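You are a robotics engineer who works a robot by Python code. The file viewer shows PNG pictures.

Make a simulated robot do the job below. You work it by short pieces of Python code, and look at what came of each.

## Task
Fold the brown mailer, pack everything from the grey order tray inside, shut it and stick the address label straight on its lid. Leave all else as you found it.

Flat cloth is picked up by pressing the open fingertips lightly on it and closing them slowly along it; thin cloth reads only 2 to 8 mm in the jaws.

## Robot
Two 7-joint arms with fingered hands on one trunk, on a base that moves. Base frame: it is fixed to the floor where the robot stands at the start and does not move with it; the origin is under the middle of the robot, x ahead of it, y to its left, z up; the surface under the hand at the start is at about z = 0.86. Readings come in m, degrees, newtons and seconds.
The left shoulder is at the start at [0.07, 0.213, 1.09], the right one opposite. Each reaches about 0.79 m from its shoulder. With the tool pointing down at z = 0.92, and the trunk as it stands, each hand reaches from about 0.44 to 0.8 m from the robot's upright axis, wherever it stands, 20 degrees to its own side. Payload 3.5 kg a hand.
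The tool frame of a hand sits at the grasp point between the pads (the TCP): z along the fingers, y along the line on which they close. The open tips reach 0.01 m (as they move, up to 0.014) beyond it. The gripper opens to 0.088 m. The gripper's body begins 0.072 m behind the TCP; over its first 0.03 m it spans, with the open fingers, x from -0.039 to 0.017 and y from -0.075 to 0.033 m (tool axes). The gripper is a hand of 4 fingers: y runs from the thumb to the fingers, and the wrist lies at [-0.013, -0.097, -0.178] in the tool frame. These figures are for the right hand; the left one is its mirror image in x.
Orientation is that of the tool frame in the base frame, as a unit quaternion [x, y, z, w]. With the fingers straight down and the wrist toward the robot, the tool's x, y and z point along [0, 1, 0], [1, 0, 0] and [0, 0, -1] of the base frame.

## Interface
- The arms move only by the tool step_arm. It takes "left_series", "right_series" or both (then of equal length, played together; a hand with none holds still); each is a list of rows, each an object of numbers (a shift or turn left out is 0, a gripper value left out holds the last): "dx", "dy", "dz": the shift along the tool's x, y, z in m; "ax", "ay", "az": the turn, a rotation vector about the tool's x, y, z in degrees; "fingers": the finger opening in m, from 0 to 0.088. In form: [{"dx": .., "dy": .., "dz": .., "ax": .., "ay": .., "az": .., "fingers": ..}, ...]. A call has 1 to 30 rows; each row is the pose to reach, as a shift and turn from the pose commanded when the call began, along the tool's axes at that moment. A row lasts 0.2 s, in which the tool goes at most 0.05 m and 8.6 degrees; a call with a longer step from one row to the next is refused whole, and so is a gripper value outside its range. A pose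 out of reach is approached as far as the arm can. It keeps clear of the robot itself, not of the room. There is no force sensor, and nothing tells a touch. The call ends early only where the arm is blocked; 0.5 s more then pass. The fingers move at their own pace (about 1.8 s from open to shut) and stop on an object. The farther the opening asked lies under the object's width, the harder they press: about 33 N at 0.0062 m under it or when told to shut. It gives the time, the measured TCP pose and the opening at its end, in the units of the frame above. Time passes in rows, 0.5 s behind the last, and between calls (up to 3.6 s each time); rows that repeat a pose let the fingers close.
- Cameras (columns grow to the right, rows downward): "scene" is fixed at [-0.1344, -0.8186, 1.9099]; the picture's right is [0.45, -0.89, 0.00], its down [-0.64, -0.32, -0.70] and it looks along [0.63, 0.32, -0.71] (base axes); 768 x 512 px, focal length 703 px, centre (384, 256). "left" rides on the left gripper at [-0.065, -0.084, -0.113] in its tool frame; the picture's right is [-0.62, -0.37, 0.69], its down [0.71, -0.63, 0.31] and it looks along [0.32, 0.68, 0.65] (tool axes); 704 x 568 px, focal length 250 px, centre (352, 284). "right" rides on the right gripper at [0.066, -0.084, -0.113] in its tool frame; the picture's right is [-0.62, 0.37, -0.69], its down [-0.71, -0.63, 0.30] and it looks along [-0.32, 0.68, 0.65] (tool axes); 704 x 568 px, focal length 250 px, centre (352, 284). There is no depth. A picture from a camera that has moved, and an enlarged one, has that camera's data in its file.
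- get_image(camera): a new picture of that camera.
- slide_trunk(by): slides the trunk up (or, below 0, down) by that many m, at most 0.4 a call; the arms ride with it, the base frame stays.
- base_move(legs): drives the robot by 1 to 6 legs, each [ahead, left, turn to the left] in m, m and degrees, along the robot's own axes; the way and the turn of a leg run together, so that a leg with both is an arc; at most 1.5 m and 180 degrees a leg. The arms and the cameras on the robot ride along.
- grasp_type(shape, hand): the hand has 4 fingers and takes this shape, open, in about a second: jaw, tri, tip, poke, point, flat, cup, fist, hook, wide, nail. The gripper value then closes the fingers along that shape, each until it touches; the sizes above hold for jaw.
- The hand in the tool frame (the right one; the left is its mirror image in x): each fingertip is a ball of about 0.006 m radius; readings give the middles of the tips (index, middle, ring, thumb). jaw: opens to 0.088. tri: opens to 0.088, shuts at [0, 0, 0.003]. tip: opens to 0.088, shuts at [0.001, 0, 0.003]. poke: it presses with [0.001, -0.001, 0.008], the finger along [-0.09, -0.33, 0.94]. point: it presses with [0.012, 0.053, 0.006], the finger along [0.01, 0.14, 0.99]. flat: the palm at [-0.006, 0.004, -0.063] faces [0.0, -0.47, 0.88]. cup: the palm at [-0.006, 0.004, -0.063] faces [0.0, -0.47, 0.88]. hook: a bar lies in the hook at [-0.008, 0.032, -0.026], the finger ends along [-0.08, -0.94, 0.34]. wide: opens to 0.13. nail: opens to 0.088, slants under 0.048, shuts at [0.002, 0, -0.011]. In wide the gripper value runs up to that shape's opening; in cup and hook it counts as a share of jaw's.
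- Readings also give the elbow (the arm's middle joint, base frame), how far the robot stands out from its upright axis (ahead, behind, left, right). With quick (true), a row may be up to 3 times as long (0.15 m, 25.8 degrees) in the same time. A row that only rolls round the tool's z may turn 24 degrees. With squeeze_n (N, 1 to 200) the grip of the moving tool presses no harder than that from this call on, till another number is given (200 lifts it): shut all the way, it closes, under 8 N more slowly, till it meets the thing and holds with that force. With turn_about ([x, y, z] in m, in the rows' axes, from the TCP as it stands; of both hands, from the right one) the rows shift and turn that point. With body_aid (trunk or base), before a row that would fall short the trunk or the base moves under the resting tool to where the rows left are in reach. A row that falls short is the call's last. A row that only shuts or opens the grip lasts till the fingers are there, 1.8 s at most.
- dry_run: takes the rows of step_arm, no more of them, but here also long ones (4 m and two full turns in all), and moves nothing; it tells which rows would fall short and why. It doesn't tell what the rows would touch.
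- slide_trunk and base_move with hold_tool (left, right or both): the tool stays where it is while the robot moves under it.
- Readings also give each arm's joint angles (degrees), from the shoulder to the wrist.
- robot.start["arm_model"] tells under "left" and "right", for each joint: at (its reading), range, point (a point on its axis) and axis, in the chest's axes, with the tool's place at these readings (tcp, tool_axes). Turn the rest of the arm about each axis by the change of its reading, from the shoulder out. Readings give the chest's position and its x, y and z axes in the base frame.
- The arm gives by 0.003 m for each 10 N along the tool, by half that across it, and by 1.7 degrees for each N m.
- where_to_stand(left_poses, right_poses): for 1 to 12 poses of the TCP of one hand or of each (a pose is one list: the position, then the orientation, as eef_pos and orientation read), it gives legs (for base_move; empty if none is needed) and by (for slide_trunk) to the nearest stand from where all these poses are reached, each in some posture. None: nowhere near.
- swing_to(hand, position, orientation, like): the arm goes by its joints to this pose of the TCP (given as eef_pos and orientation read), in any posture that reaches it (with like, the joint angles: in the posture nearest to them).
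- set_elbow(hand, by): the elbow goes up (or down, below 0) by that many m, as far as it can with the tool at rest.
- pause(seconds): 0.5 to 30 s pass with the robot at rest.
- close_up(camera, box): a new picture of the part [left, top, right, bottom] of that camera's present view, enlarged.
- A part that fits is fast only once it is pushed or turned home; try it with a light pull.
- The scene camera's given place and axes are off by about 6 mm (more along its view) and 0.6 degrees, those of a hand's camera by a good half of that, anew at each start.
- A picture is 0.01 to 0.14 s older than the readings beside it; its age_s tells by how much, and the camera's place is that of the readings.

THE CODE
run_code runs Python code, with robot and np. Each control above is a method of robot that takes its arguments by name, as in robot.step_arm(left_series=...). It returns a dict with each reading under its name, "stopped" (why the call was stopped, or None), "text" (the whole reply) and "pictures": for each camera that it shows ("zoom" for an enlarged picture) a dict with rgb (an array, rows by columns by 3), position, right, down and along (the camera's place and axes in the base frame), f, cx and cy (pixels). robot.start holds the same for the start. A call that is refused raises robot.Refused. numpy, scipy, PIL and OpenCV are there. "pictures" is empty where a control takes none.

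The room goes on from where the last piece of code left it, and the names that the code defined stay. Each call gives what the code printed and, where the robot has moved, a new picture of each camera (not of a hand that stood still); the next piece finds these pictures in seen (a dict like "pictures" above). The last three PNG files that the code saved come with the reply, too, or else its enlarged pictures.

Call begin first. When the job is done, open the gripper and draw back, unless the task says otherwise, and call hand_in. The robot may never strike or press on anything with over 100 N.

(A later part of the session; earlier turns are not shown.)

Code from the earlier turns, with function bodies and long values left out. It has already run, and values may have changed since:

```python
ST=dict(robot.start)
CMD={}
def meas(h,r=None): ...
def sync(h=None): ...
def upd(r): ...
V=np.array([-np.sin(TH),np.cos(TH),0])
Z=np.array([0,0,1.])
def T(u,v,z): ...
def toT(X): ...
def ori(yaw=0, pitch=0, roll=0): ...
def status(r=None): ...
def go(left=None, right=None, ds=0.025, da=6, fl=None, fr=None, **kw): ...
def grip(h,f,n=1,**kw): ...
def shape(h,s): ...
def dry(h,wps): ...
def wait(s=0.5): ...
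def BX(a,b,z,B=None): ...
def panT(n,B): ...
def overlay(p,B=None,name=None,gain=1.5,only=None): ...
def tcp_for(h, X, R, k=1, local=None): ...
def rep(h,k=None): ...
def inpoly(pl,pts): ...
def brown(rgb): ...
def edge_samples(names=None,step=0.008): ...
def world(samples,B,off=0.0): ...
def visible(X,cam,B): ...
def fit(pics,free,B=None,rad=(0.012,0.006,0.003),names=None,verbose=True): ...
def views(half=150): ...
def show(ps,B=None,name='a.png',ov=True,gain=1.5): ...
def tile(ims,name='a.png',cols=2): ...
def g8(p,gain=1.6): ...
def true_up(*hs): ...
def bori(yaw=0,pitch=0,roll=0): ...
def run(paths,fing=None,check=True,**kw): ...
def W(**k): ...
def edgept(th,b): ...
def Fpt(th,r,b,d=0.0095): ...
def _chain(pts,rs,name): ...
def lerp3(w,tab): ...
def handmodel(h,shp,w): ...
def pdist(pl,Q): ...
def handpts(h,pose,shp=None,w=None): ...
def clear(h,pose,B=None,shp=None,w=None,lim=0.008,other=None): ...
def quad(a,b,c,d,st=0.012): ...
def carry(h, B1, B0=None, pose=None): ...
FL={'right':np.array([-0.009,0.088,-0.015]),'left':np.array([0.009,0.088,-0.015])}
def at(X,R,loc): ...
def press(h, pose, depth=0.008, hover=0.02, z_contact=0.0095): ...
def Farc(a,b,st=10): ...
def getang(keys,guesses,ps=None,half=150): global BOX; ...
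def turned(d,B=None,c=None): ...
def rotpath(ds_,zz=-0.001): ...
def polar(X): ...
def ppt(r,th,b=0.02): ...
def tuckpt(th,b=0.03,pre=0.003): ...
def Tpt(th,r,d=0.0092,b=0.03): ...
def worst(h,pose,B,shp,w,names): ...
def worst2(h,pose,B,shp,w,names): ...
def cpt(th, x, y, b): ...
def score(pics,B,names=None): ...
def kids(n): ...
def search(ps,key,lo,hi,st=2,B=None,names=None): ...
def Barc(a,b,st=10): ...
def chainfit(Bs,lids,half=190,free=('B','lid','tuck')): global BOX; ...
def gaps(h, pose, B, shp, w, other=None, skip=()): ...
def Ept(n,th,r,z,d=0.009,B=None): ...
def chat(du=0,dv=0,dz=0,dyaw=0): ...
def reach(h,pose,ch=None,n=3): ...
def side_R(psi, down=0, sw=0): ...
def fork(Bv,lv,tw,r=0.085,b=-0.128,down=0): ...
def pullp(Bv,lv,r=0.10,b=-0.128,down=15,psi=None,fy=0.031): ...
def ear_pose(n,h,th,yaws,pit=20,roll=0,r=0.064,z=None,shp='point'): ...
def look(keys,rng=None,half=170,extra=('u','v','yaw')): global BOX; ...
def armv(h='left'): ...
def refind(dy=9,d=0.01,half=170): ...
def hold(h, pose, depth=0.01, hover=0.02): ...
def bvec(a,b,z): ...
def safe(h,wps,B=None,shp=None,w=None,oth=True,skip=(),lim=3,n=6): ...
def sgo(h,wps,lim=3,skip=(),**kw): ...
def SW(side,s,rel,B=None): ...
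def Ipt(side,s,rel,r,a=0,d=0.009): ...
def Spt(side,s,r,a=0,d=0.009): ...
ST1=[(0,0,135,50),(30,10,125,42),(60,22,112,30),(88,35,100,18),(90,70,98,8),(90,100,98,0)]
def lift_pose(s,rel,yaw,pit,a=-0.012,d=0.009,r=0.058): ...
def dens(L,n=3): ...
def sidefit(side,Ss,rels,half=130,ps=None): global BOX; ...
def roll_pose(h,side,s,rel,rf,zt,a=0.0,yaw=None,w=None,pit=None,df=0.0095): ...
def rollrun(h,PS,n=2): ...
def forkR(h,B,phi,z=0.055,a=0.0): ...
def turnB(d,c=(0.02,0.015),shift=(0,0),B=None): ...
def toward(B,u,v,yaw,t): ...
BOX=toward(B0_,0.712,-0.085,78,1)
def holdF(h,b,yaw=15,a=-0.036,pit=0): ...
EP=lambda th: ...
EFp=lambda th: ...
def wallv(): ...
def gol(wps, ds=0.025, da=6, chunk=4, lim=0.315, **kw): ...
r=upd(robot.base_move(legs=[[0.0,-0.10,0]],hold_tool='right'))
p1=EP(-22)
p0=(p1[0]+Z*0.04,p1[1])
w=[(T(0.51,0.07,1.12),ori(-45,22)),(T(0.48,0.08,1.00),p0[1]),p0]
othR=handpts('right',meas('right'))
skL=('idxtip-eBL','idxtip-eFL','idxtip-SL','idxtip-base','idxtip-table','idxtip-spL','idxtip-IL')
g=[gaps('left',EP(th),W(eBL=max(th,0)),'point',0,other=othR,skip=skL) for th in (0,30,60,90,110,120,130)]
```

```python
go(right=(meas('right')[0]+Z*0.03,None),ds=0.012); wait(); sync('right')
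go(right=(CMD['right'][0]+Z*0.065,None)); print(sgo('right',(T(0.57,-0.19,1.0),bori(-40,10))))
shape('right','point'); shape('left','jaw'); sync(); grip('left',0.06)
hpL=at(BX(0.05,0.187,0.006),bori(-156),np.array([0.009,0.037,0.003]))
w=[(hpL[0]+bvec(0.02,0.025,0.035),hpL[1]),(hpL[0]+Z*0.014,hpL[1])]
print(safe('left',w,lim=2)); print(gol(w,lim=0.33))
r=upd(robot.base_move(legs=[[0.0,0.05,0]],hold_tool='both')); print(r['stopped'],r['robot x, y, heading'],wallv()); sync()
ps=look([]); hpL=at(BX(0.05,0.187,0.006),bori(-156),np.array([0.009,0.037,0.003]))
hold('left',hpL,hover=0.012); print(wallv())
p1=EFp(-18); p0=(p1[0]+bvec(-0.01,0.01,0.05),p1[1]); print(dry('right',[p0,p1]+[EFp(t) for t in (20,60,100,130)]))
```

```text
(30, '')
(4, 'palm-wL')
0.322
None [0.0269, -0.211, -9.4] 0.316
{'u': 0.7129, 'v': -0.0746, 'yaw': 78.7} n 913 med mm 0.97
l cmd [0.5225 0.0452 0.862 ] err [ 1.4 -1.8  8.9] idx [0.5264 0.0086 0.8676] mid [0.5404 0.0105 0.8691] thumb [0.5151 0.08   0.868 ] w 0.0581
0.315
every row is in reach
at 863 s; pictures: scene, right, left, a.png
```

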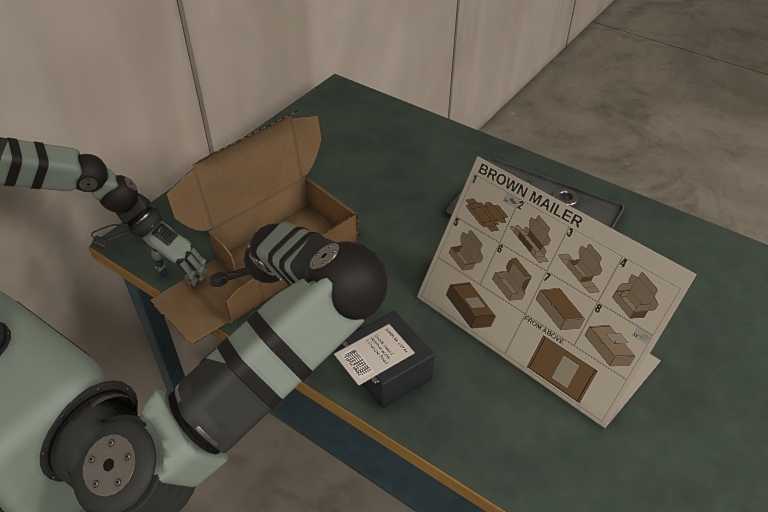

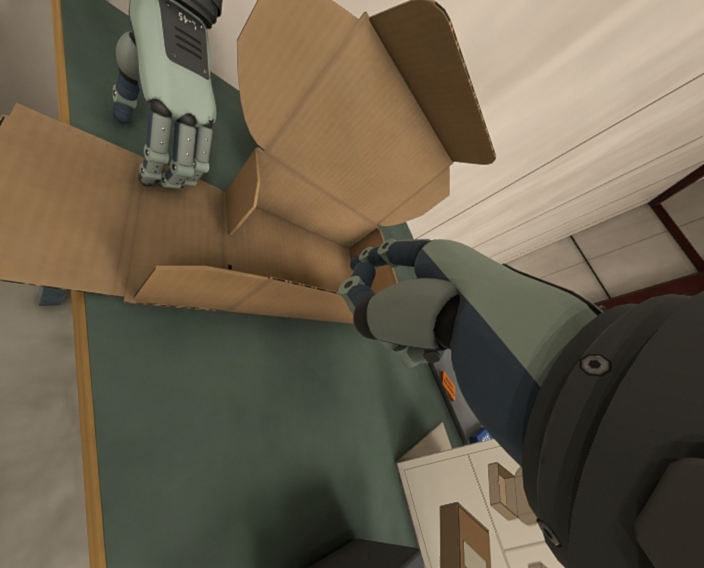

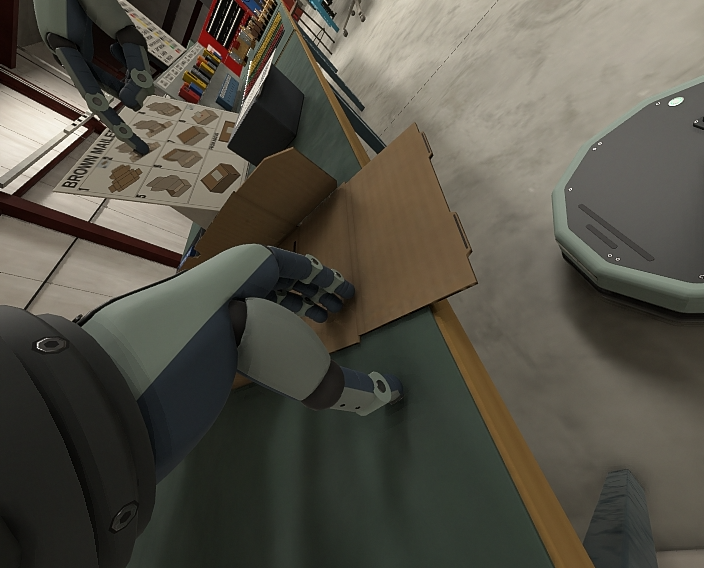

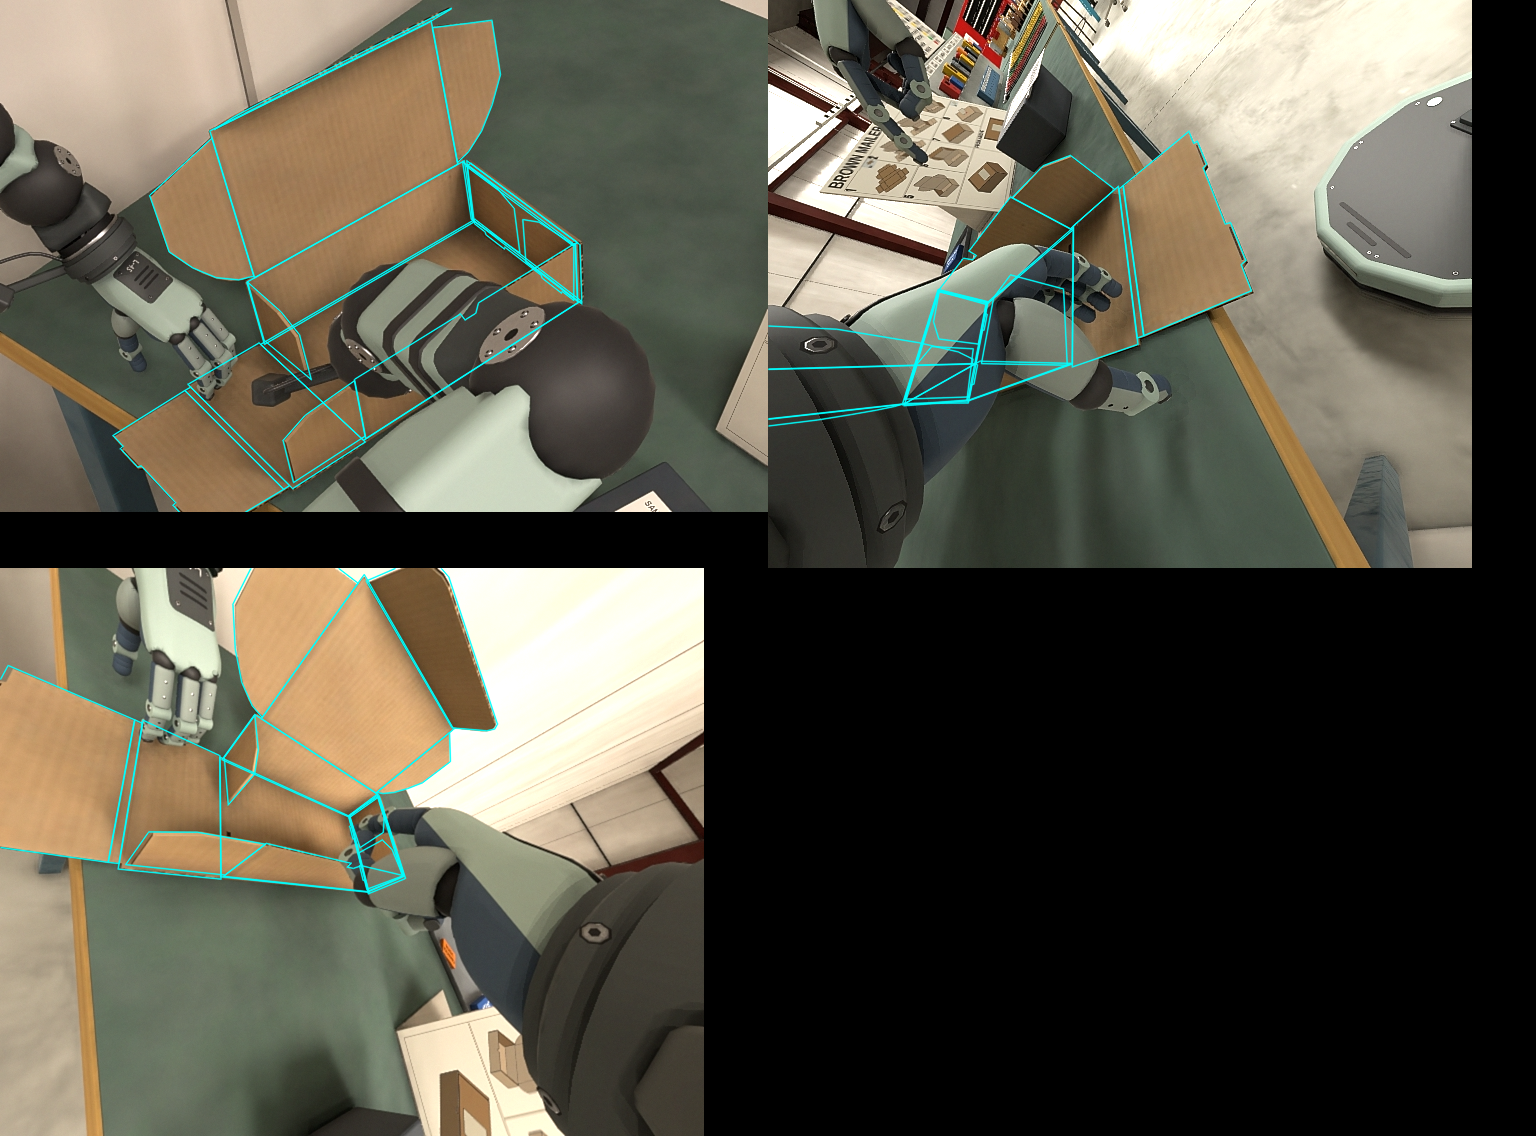

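```python
print(sgo('right',[(T(0.50,-0.19,0.97),p0[1]),p0])); true_up('right'); print(armv('right')); print(sgo('right',p1,ds=0.012)); wait(); rep('right')
go(right=[EFp(th) for th in range(-5,61,13)],ds=0.008); wait(); rep('right')
ps=look(['F','eFL'],{'eFL':(20,80)})
othL=handpts('left',meas('left'))
g=[gaps('right',EFp(th),W(eFL=th),'point',0,other=othL,skip=skL) for th in (75,90,110,120,130)]; print(g)
```

```text
(29, 'idxtip-eFL')
(array([ 0.403, -0.515,  1.216]), array([ 0.367, -0.357,  1.062]))
(7, 'idxtip-table')
r cmd [ 0.4833 -0.1803  0.8557] err [2.8 1.5 1.5] idx [ 0.5169 -0.1401  0.877 ] mid [ 0.4722 -0.1994  0.8996] thumb [ 0.489  -0.158   0.8885] w 0.0805
r cmd [ 0.5043 -0.0883  0.8593] err [0.7 0.  0.2] idx [ 0.5503 -0.0678  0.8808] mid [ 0.4831 -0.1003  0.9019] thumb [ 0.5171 -0.0712  0.8908] w 0.0805
{'u': 0.7137, 'v': -0.0744, 'yaw': 78.7, 'F': 88.9, 'eFL': 61.1} n 878 med mm 1.04
[(10, 'idx-eFL'), (10, 'idx-eFL'), (9, 'idx-eFL'), (9, 'idx-eFL'), (8, 'idx-eFL')]
at 875 s; pictures: scene, right, a.png
```

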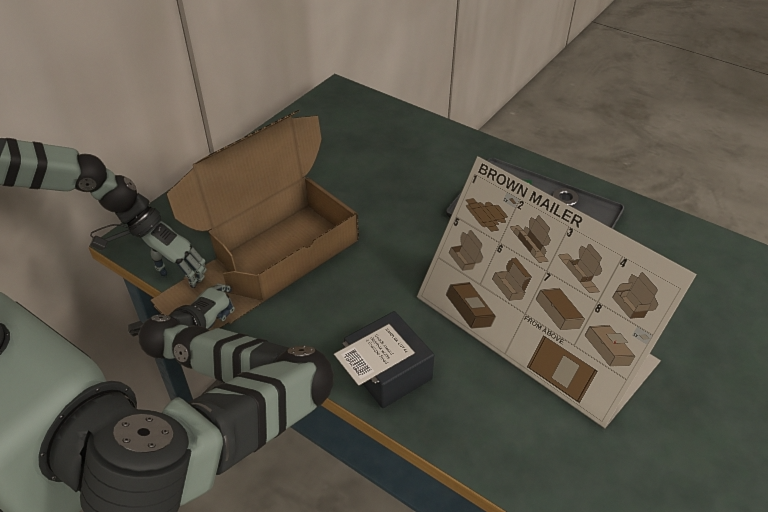

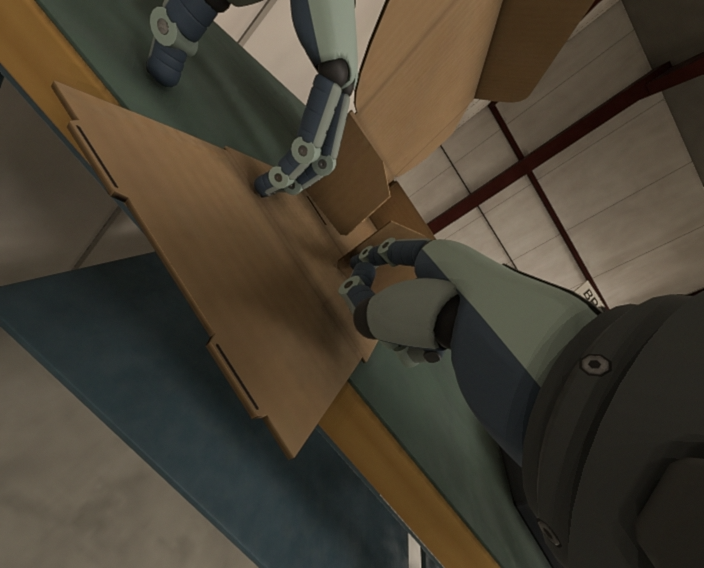

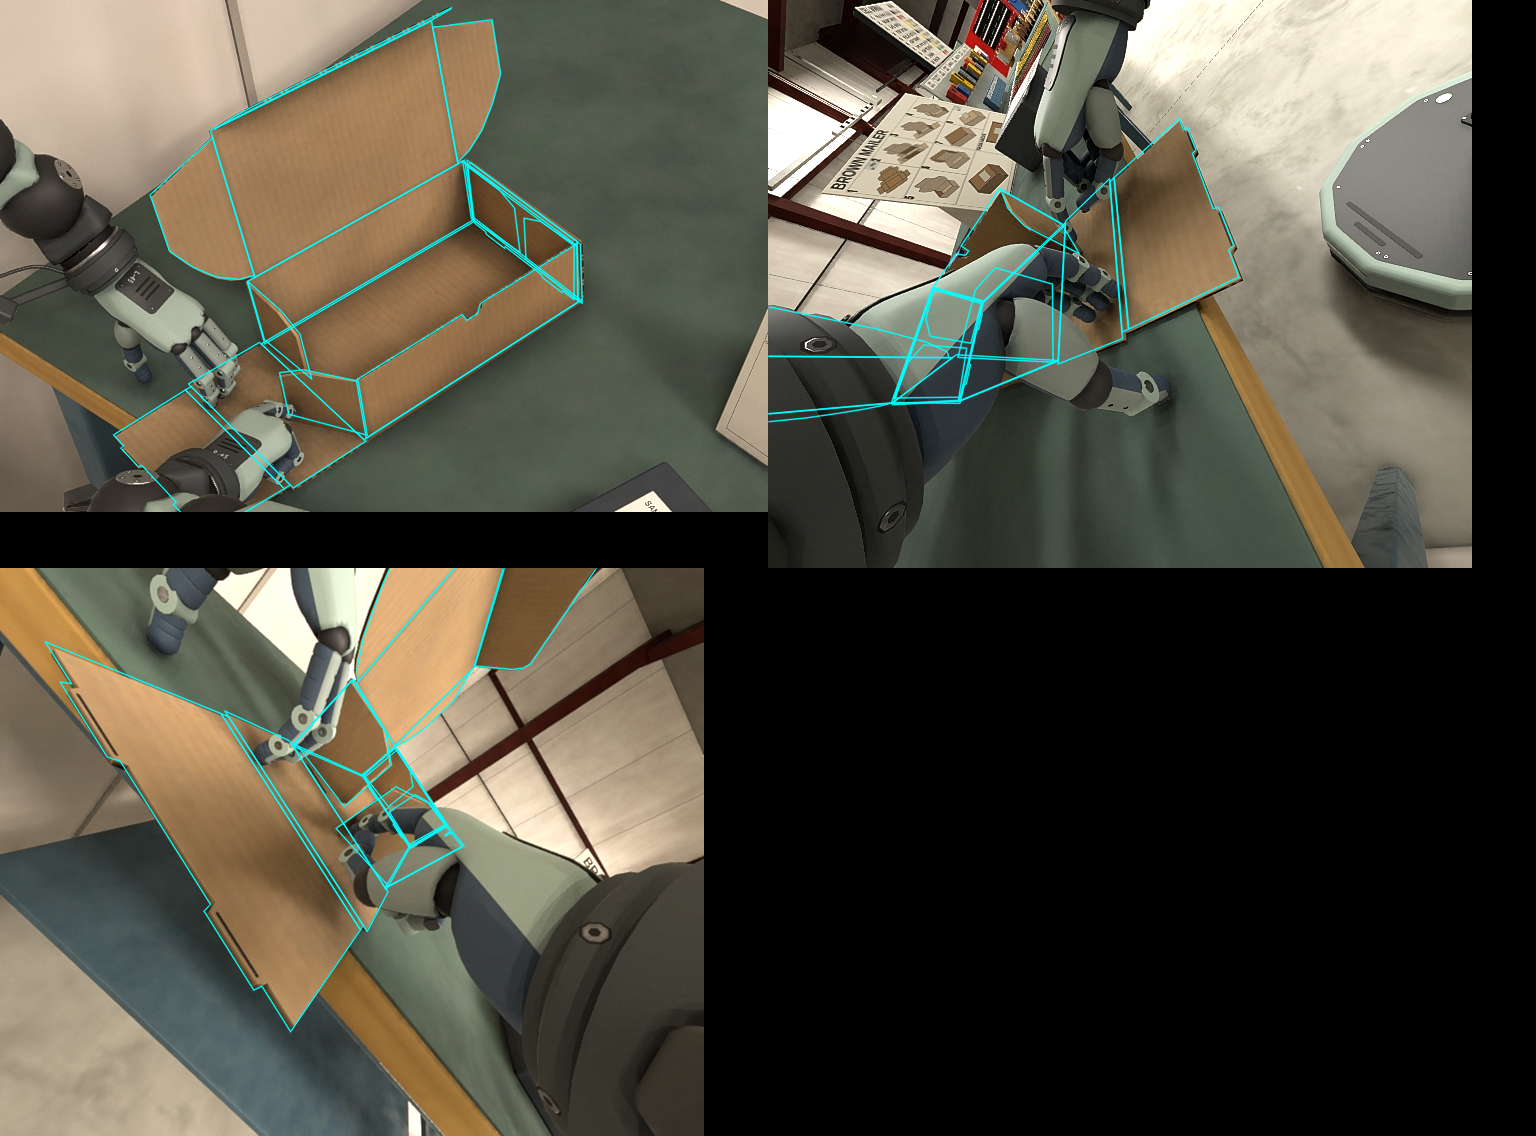

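```python
go(right=[EFp(th) for th in (72,85,98,108,116,123,131)],ds=0.007); wait(); rep('right')
go(right=[EFp(th) for th in (120,105,90,75,62)],ds=0.012)
go(right=(CMD['right'][0]+bvec(-0.06,0.0,0.09),bori(-50,15))); wait()
ps=look(['F','eFL','eBL','B','lid'],{'eFL':(60,110)}); status()
```

```text
r cmd [ 0.575  -0.0785  0.8624] err [ 0.8  1.2 -0.3] idx [ 0.6254 -0.0797  0.8817] mid [ 0.551  -0.0779  0.9046] thumb [ 0.5946 -0.0677  0.8933] w 0.0001
{'u': 0.7134, 'v': -0.0742, 'yaw': 78.9, 'F': 88.8, 'eFL': 79.2, 'eBL': 87.4, 'B': 86.1, 'lid': -3.1} n 1003 med mm 1.09
L T [0.5246 0.0462 0.8725] err [ 2.1  0.9 10.5] deg 1.7 w 0.0577 q [99.3, 58.5, 50.6, 94.1, 27.0, -26.7, -124.2] elb [0.31 0.25 1.23]
R T [ 0.4977 -0.1418  0.9507] err [ 2.6  4.1 -0.2] deg 0.3 w 0.0807 q [22.9, 7.3, 137.2, 119.8, 31.3, 79.9, -126.9] elb [ 0.26 -0.44  0.95]
at 883 s; pictures: scene, right, a.png
```

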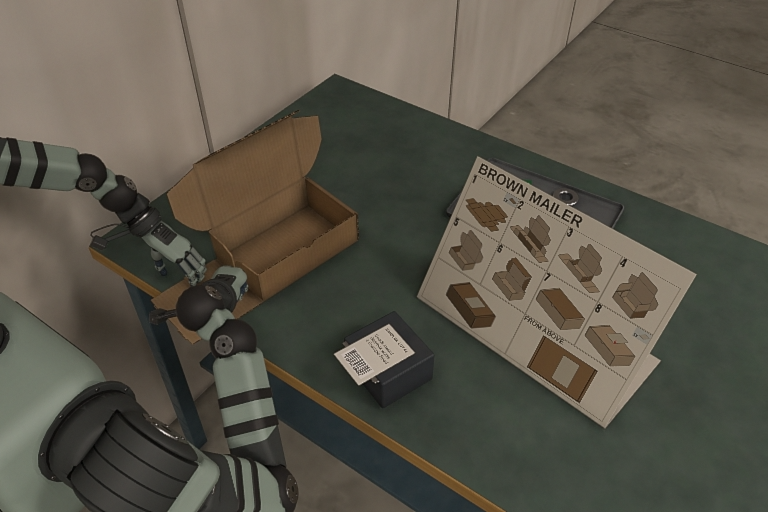

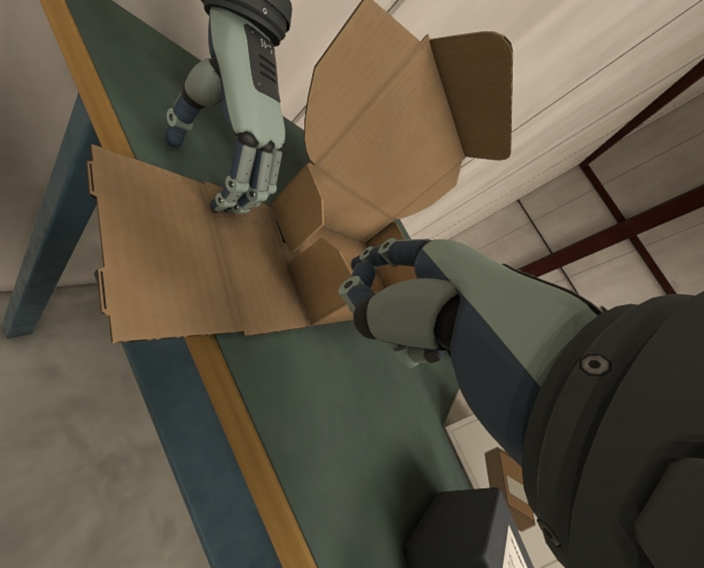

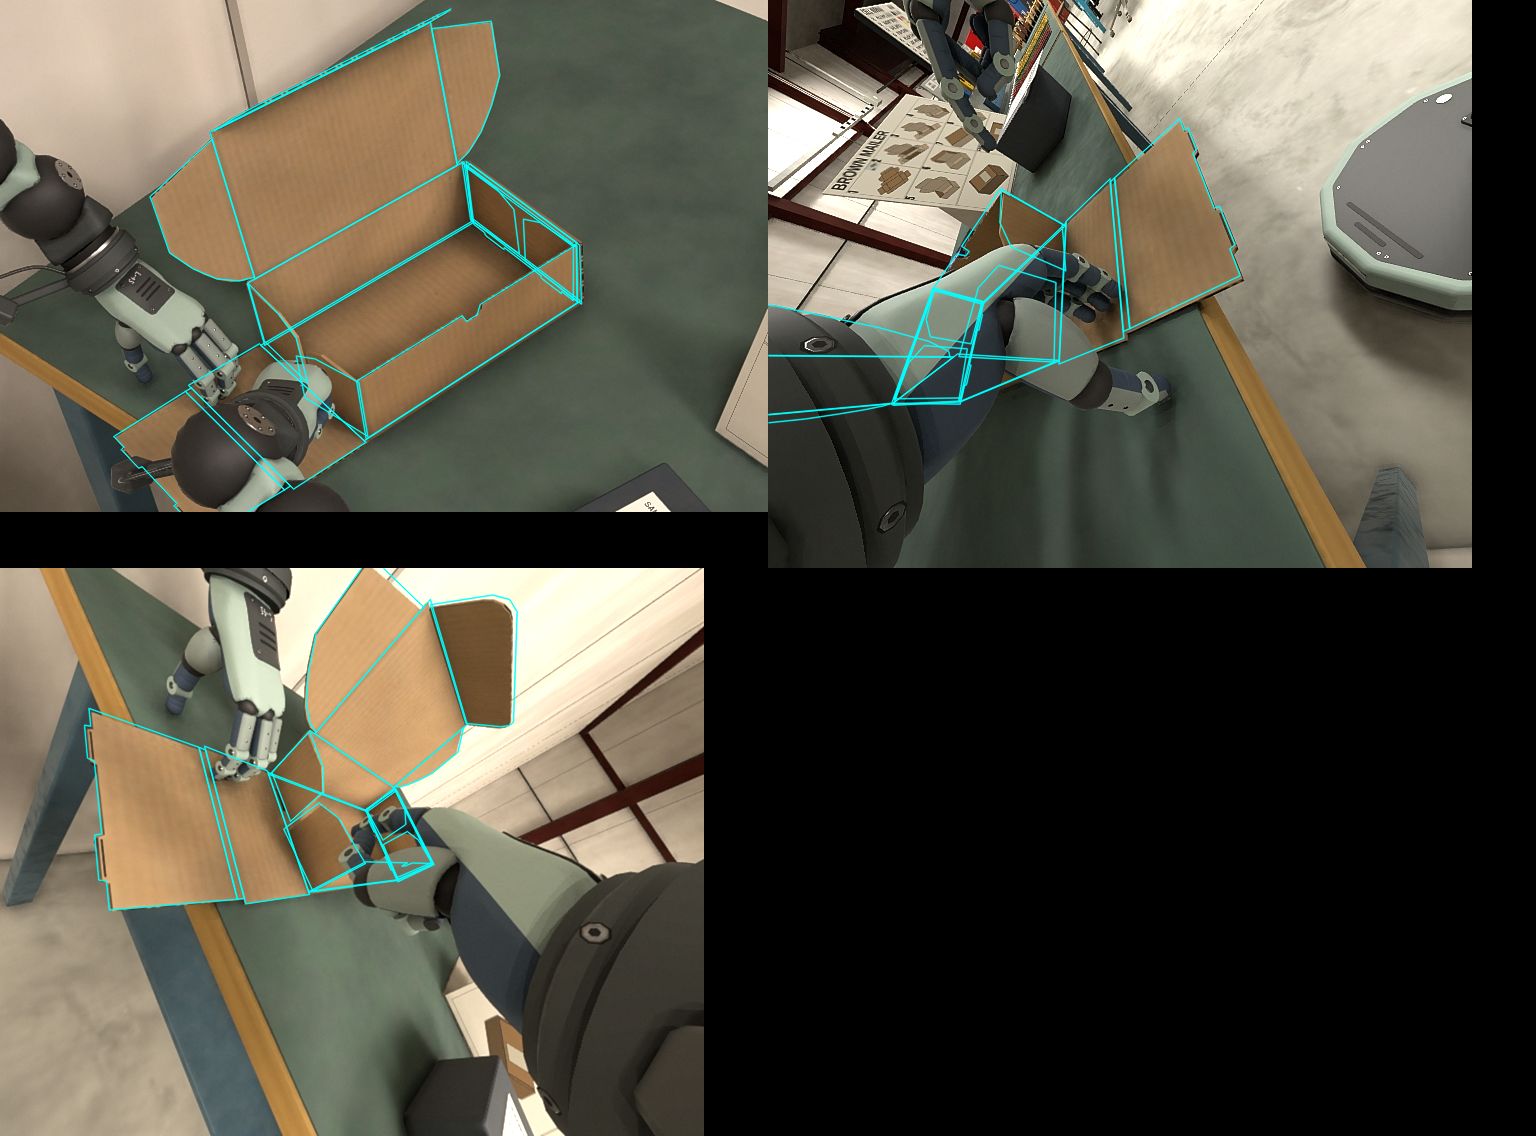

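```python
print(sgo('right',(T(0.53,-0.22,1.0),ori(50,5))))
upd(robot.set_elbow(hand='right',by=0.3)); sync('right'); status()
shape('right','jaw'); sync('right'); grip('right',0.06)
ps=views(120); print(search(ps,'eFL',70,104,2),search(ps,'eBL',70,104,2))
ps=look(['F','eFL','eBL','B','lid'],{'eFL':(76,100)},half=120)
```

```text
(30, '')
L T [0.5248 0.0433 0.872 ] err [ 2.3 -2.  10. ] deg 1.6 w 0.0572 q [99.2, 58.5, 50.6, 94.2, 26.9, -26.6, -124.2] elb [0.31 0.25 1.22]
R T [ 0.5293 -0.2193  1.0022] err [0. 0. 0.] deg 0.0 w 0.0807 q [138.2, 0.0, 18.0, 116.2, -14.2, 9.8, -38.6] elb [ 0.34 -0.41  1.42]
(82.0, [(30.9, 82.0), (30.8, 84.0), (30.4, 86.0)]) (94.0, [(1.7, 94.0), (0.9, 92.0), (0.7, 70.0)])
{'u': 0.7139, 'v': -0.0759, 'yaw': 78.5, 'F': 90.2, 'eFL': 83.5, 'eBL': 87.8, 'B': 81.5, 'lid': 2.7} n 762 med mm 0.76
at 891 s; pictures: scene, right, a.png
```

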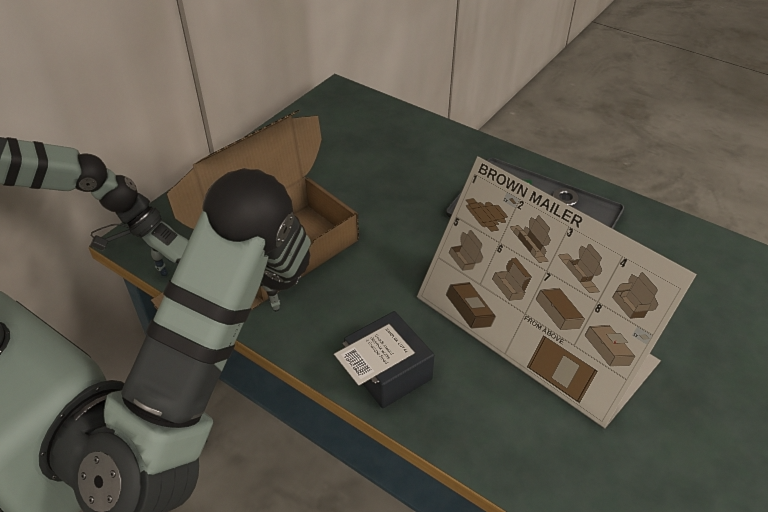

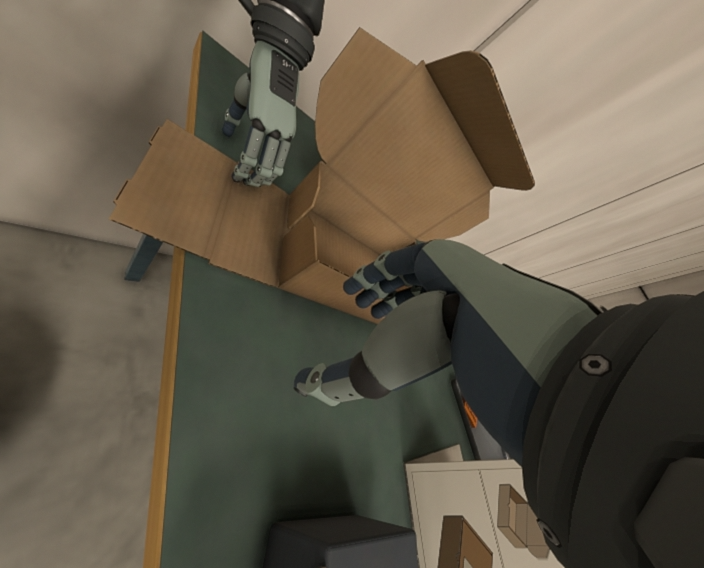

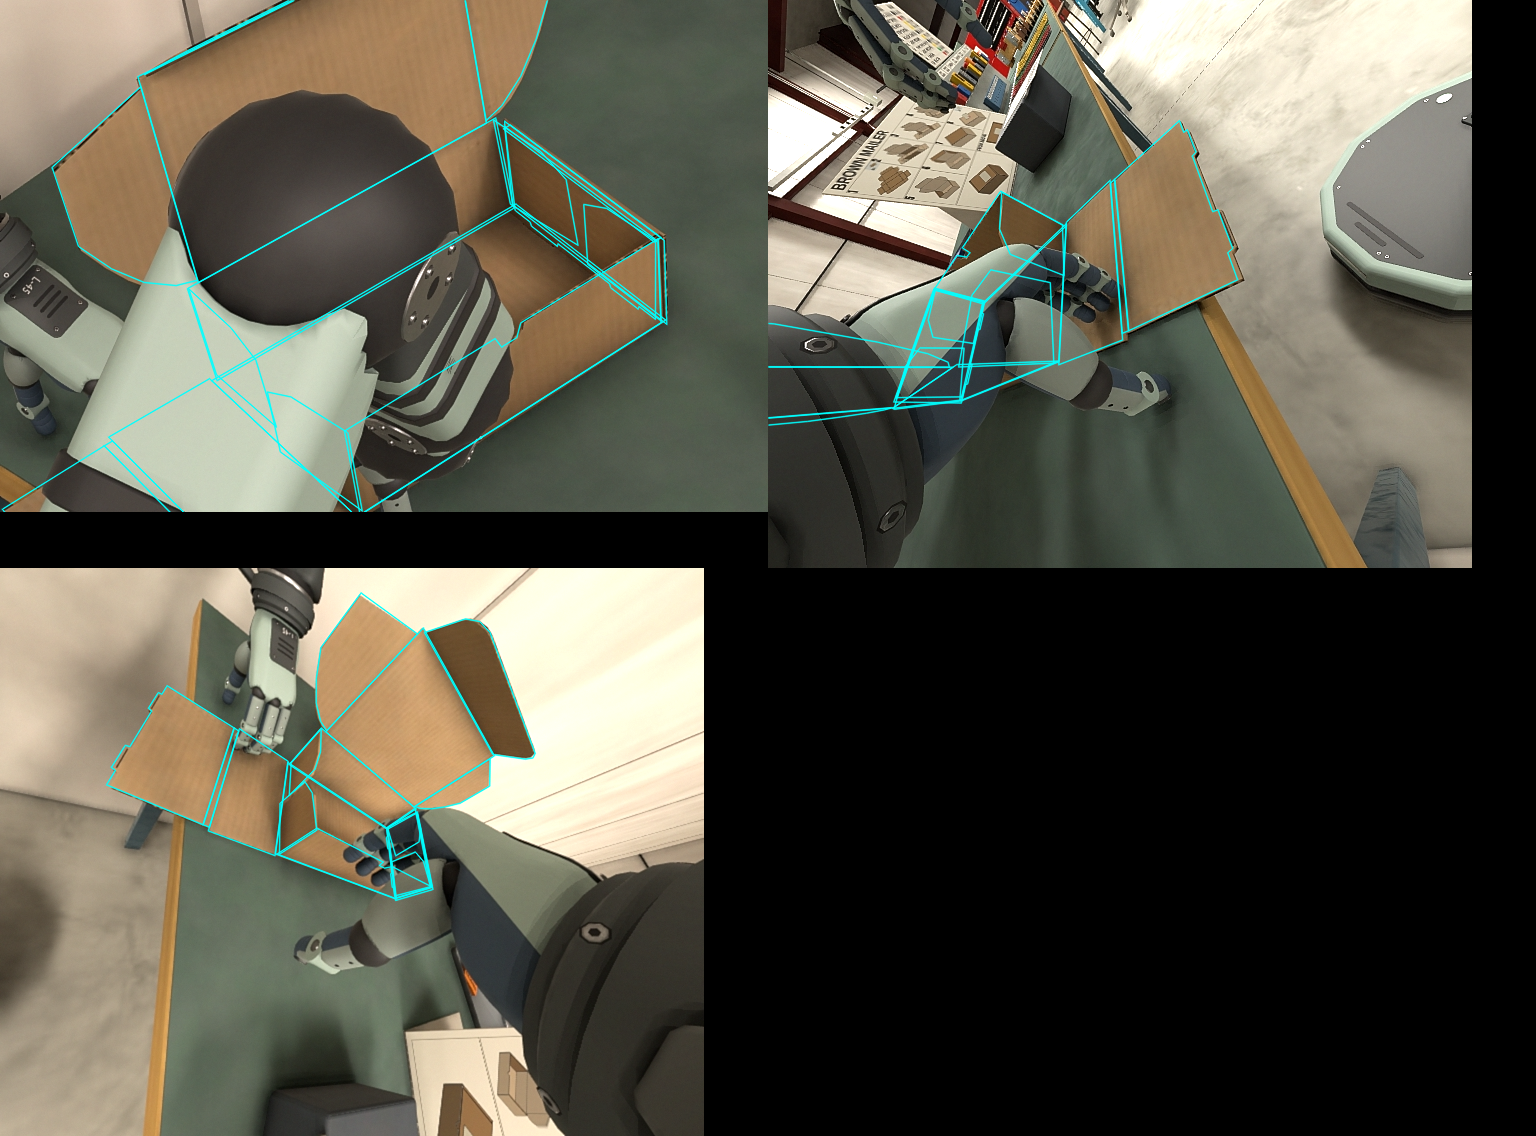

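```python
BOX.update(B=84,lid=0,F=88.5)
go(left=(meas('left')[0]+Z*0.012,None),ds=0.008); wait(); sync('left')
w=(CMD['left'][0]+bvec(0.04,0.05,0.03),bori(-140,10)); print(safe('left',w,lim=0),gol(w,lim=0.33))
r=upd(robot.base_move(legs=[[0.035,-0.055,0]],hold_tool='both')); print(r['stopped'],r['robot x, y, heading'],wallv()); sync()
ps=look([])
hpR=holdF('right',-0.005,16)
print(sgo('right',[(hpR[0]+Z*0.10,hpR[1]),(hpR[0]+Z*0.025,hpR[1])],lim=2)); hold('right',hpR,hover=0.015)
def lift_pose(s,rel,yaw,pit,a=-0.012,d=0.009,r=0.058): return at(Ipt('L',s,rel,r,a,d),bori(-yaw,pit),FL['left'])
p1=lift_pose(0,0,132,50,d=0.018); p0=(p1[0]-p1[1].apply([0,0.035,0.035]),p1[1]); pm=(p0[0]+Z*0.12,p0[1])
print(toT(p0[0]),toT(p1[0]),dry('left',[pm,p0,p1]+[lift_pose(*x) for x in ST1]))
print(safe('left',[pm,p0,p1],lim=-99,shp='flat')); status()
```

```text
(11, 'palm-wL') 0.367
None [0.0536, -0.2735, -9.5] 0.319
{'u': 0.7134, 'v': -0.0741, 'yaw': 78.8} n 1019 med mm 1.00
(8, 'thumbbase-F')
r cmd [ 0.6864 -0.1391  0.862 ] err [0.1 2.1 8.1] idx [ 0.6984 -0.1033  0.8681] mid [ 0.7102 -0.1108  0.8686] thumb [ 0.67   -0.1695  0.8669] w 0.0582
[0.3879 0.0358 0.7636] [ 0.4175 -0.0037  0.7679] every row is in reach
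(6, 'ringtip-IL')
L T [0.4837 0.0929 0.9144] err [-1.7 -0.6 -0.4] deg 0.1 w 0.0578 q [111.5, 92.4, 50.9, 105.1, 39.7, -28.6, -131.2] elb [0.18 0.25 1.2 ]
R T [ 0.6865 -0.1371  0.8701] err [0. 2. 8.] deg 1.5 w 0.0582 q [91.4, -19.1, 18.2, 39.9, -11.1, -24.1, -41.6] elb [ 0.44 -0.37  1.19]
at 904 s; pictures: scene, right, left, a.png
```

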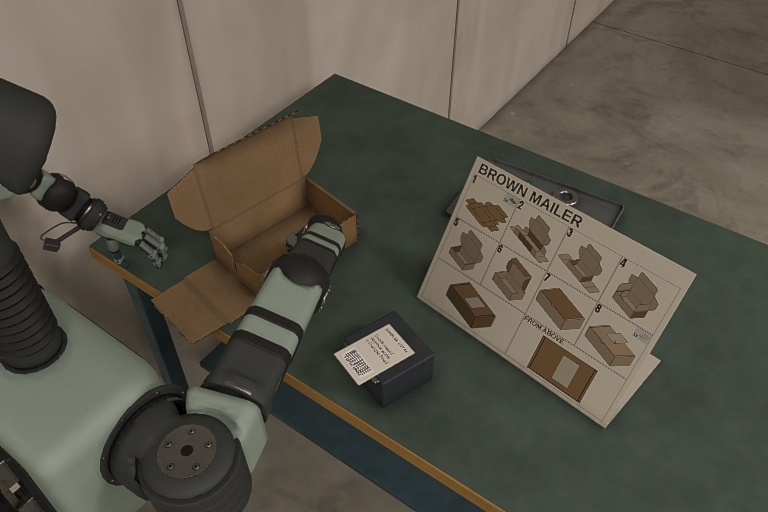

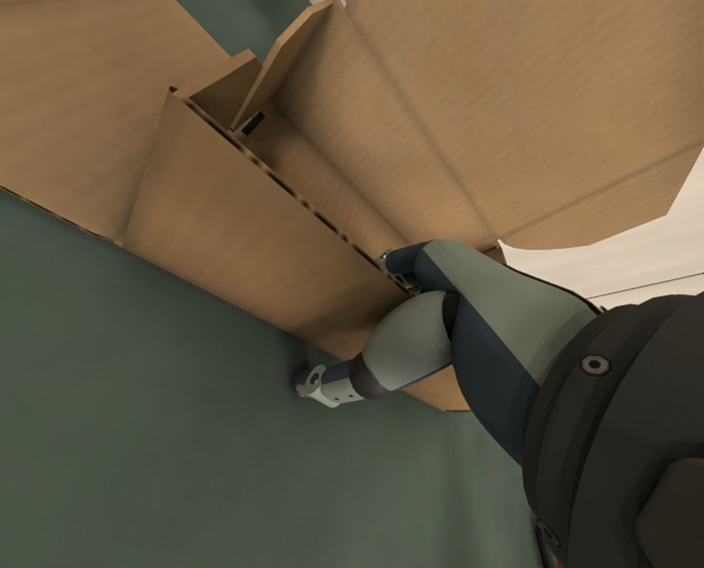

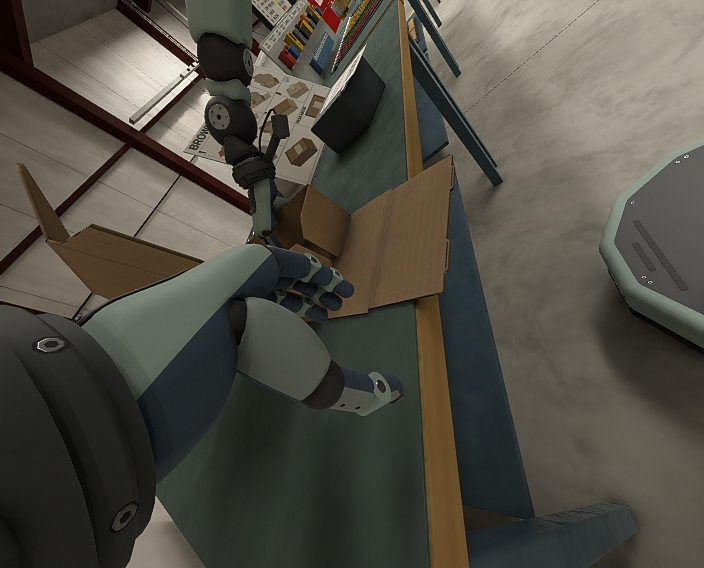

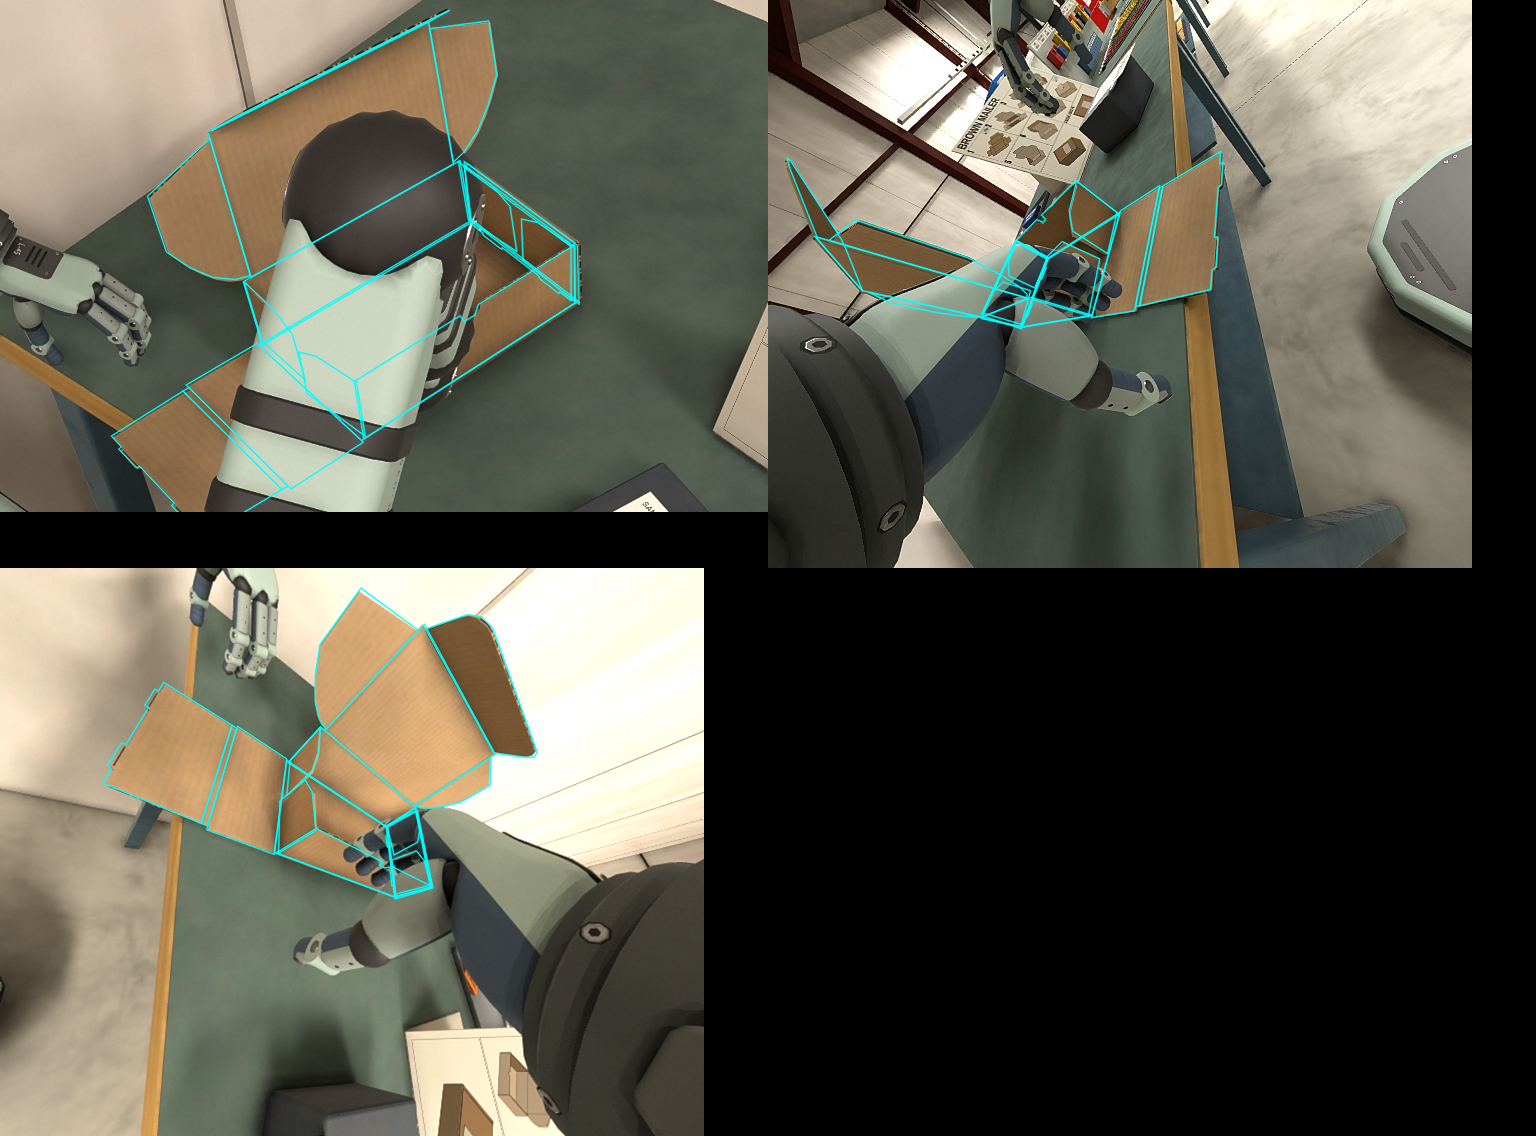

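```python
print(gol((CMD['left'][0]+Z*0.03-V*0.02,None),lim=0.335)); shape('left','flat'); sync('left')
print(safe('left',[pm,p0,p1])); print(gol([pm,p0],chunk=3,lim=0.335)); true_up('left'); print(gol(p1,ds=0.012,lim=0.335)); wait(); rep('left')
print(gol([lift_pose(*x) for x in [(0,0,132,50)]+dens([(0,0,132,50)]+ST1[1:3])],ds=0.012,chunk=6,lim=0.335)); wait(); rep('left')
ps=sidefit('L',range(45,78,3),range(0,45,4))
```

```text
0.317
(6, 'ringtip-IL')
0.309
0.252
l cmd [ 0.4175 -0.0037  0.7679] err [-0.6  0.8 -1.8] idx [ 0.4307 -0.0381  0.8405] mid [ 0.4506 -0.0341  0.844 ] thumb [ 0.3906 -0.0231  0.829 ] w 0.0
0.297
l cmd [ 0.4715 -0.0206  0.9317] err [-2.   0.5 -1.5] idx [ 0.5141 -0.0609  0.9878] mid [ 0.5319 -0.0501  0.9895] thumb [ 0.4698 -0.0596  0.9893] w 0.0
(115.7, 63, 12)
{'SL': 61.6, 'IL': 11.5} n 622 med mm 0.75
at 923 s; pictures: scene, right, left, a.png
```

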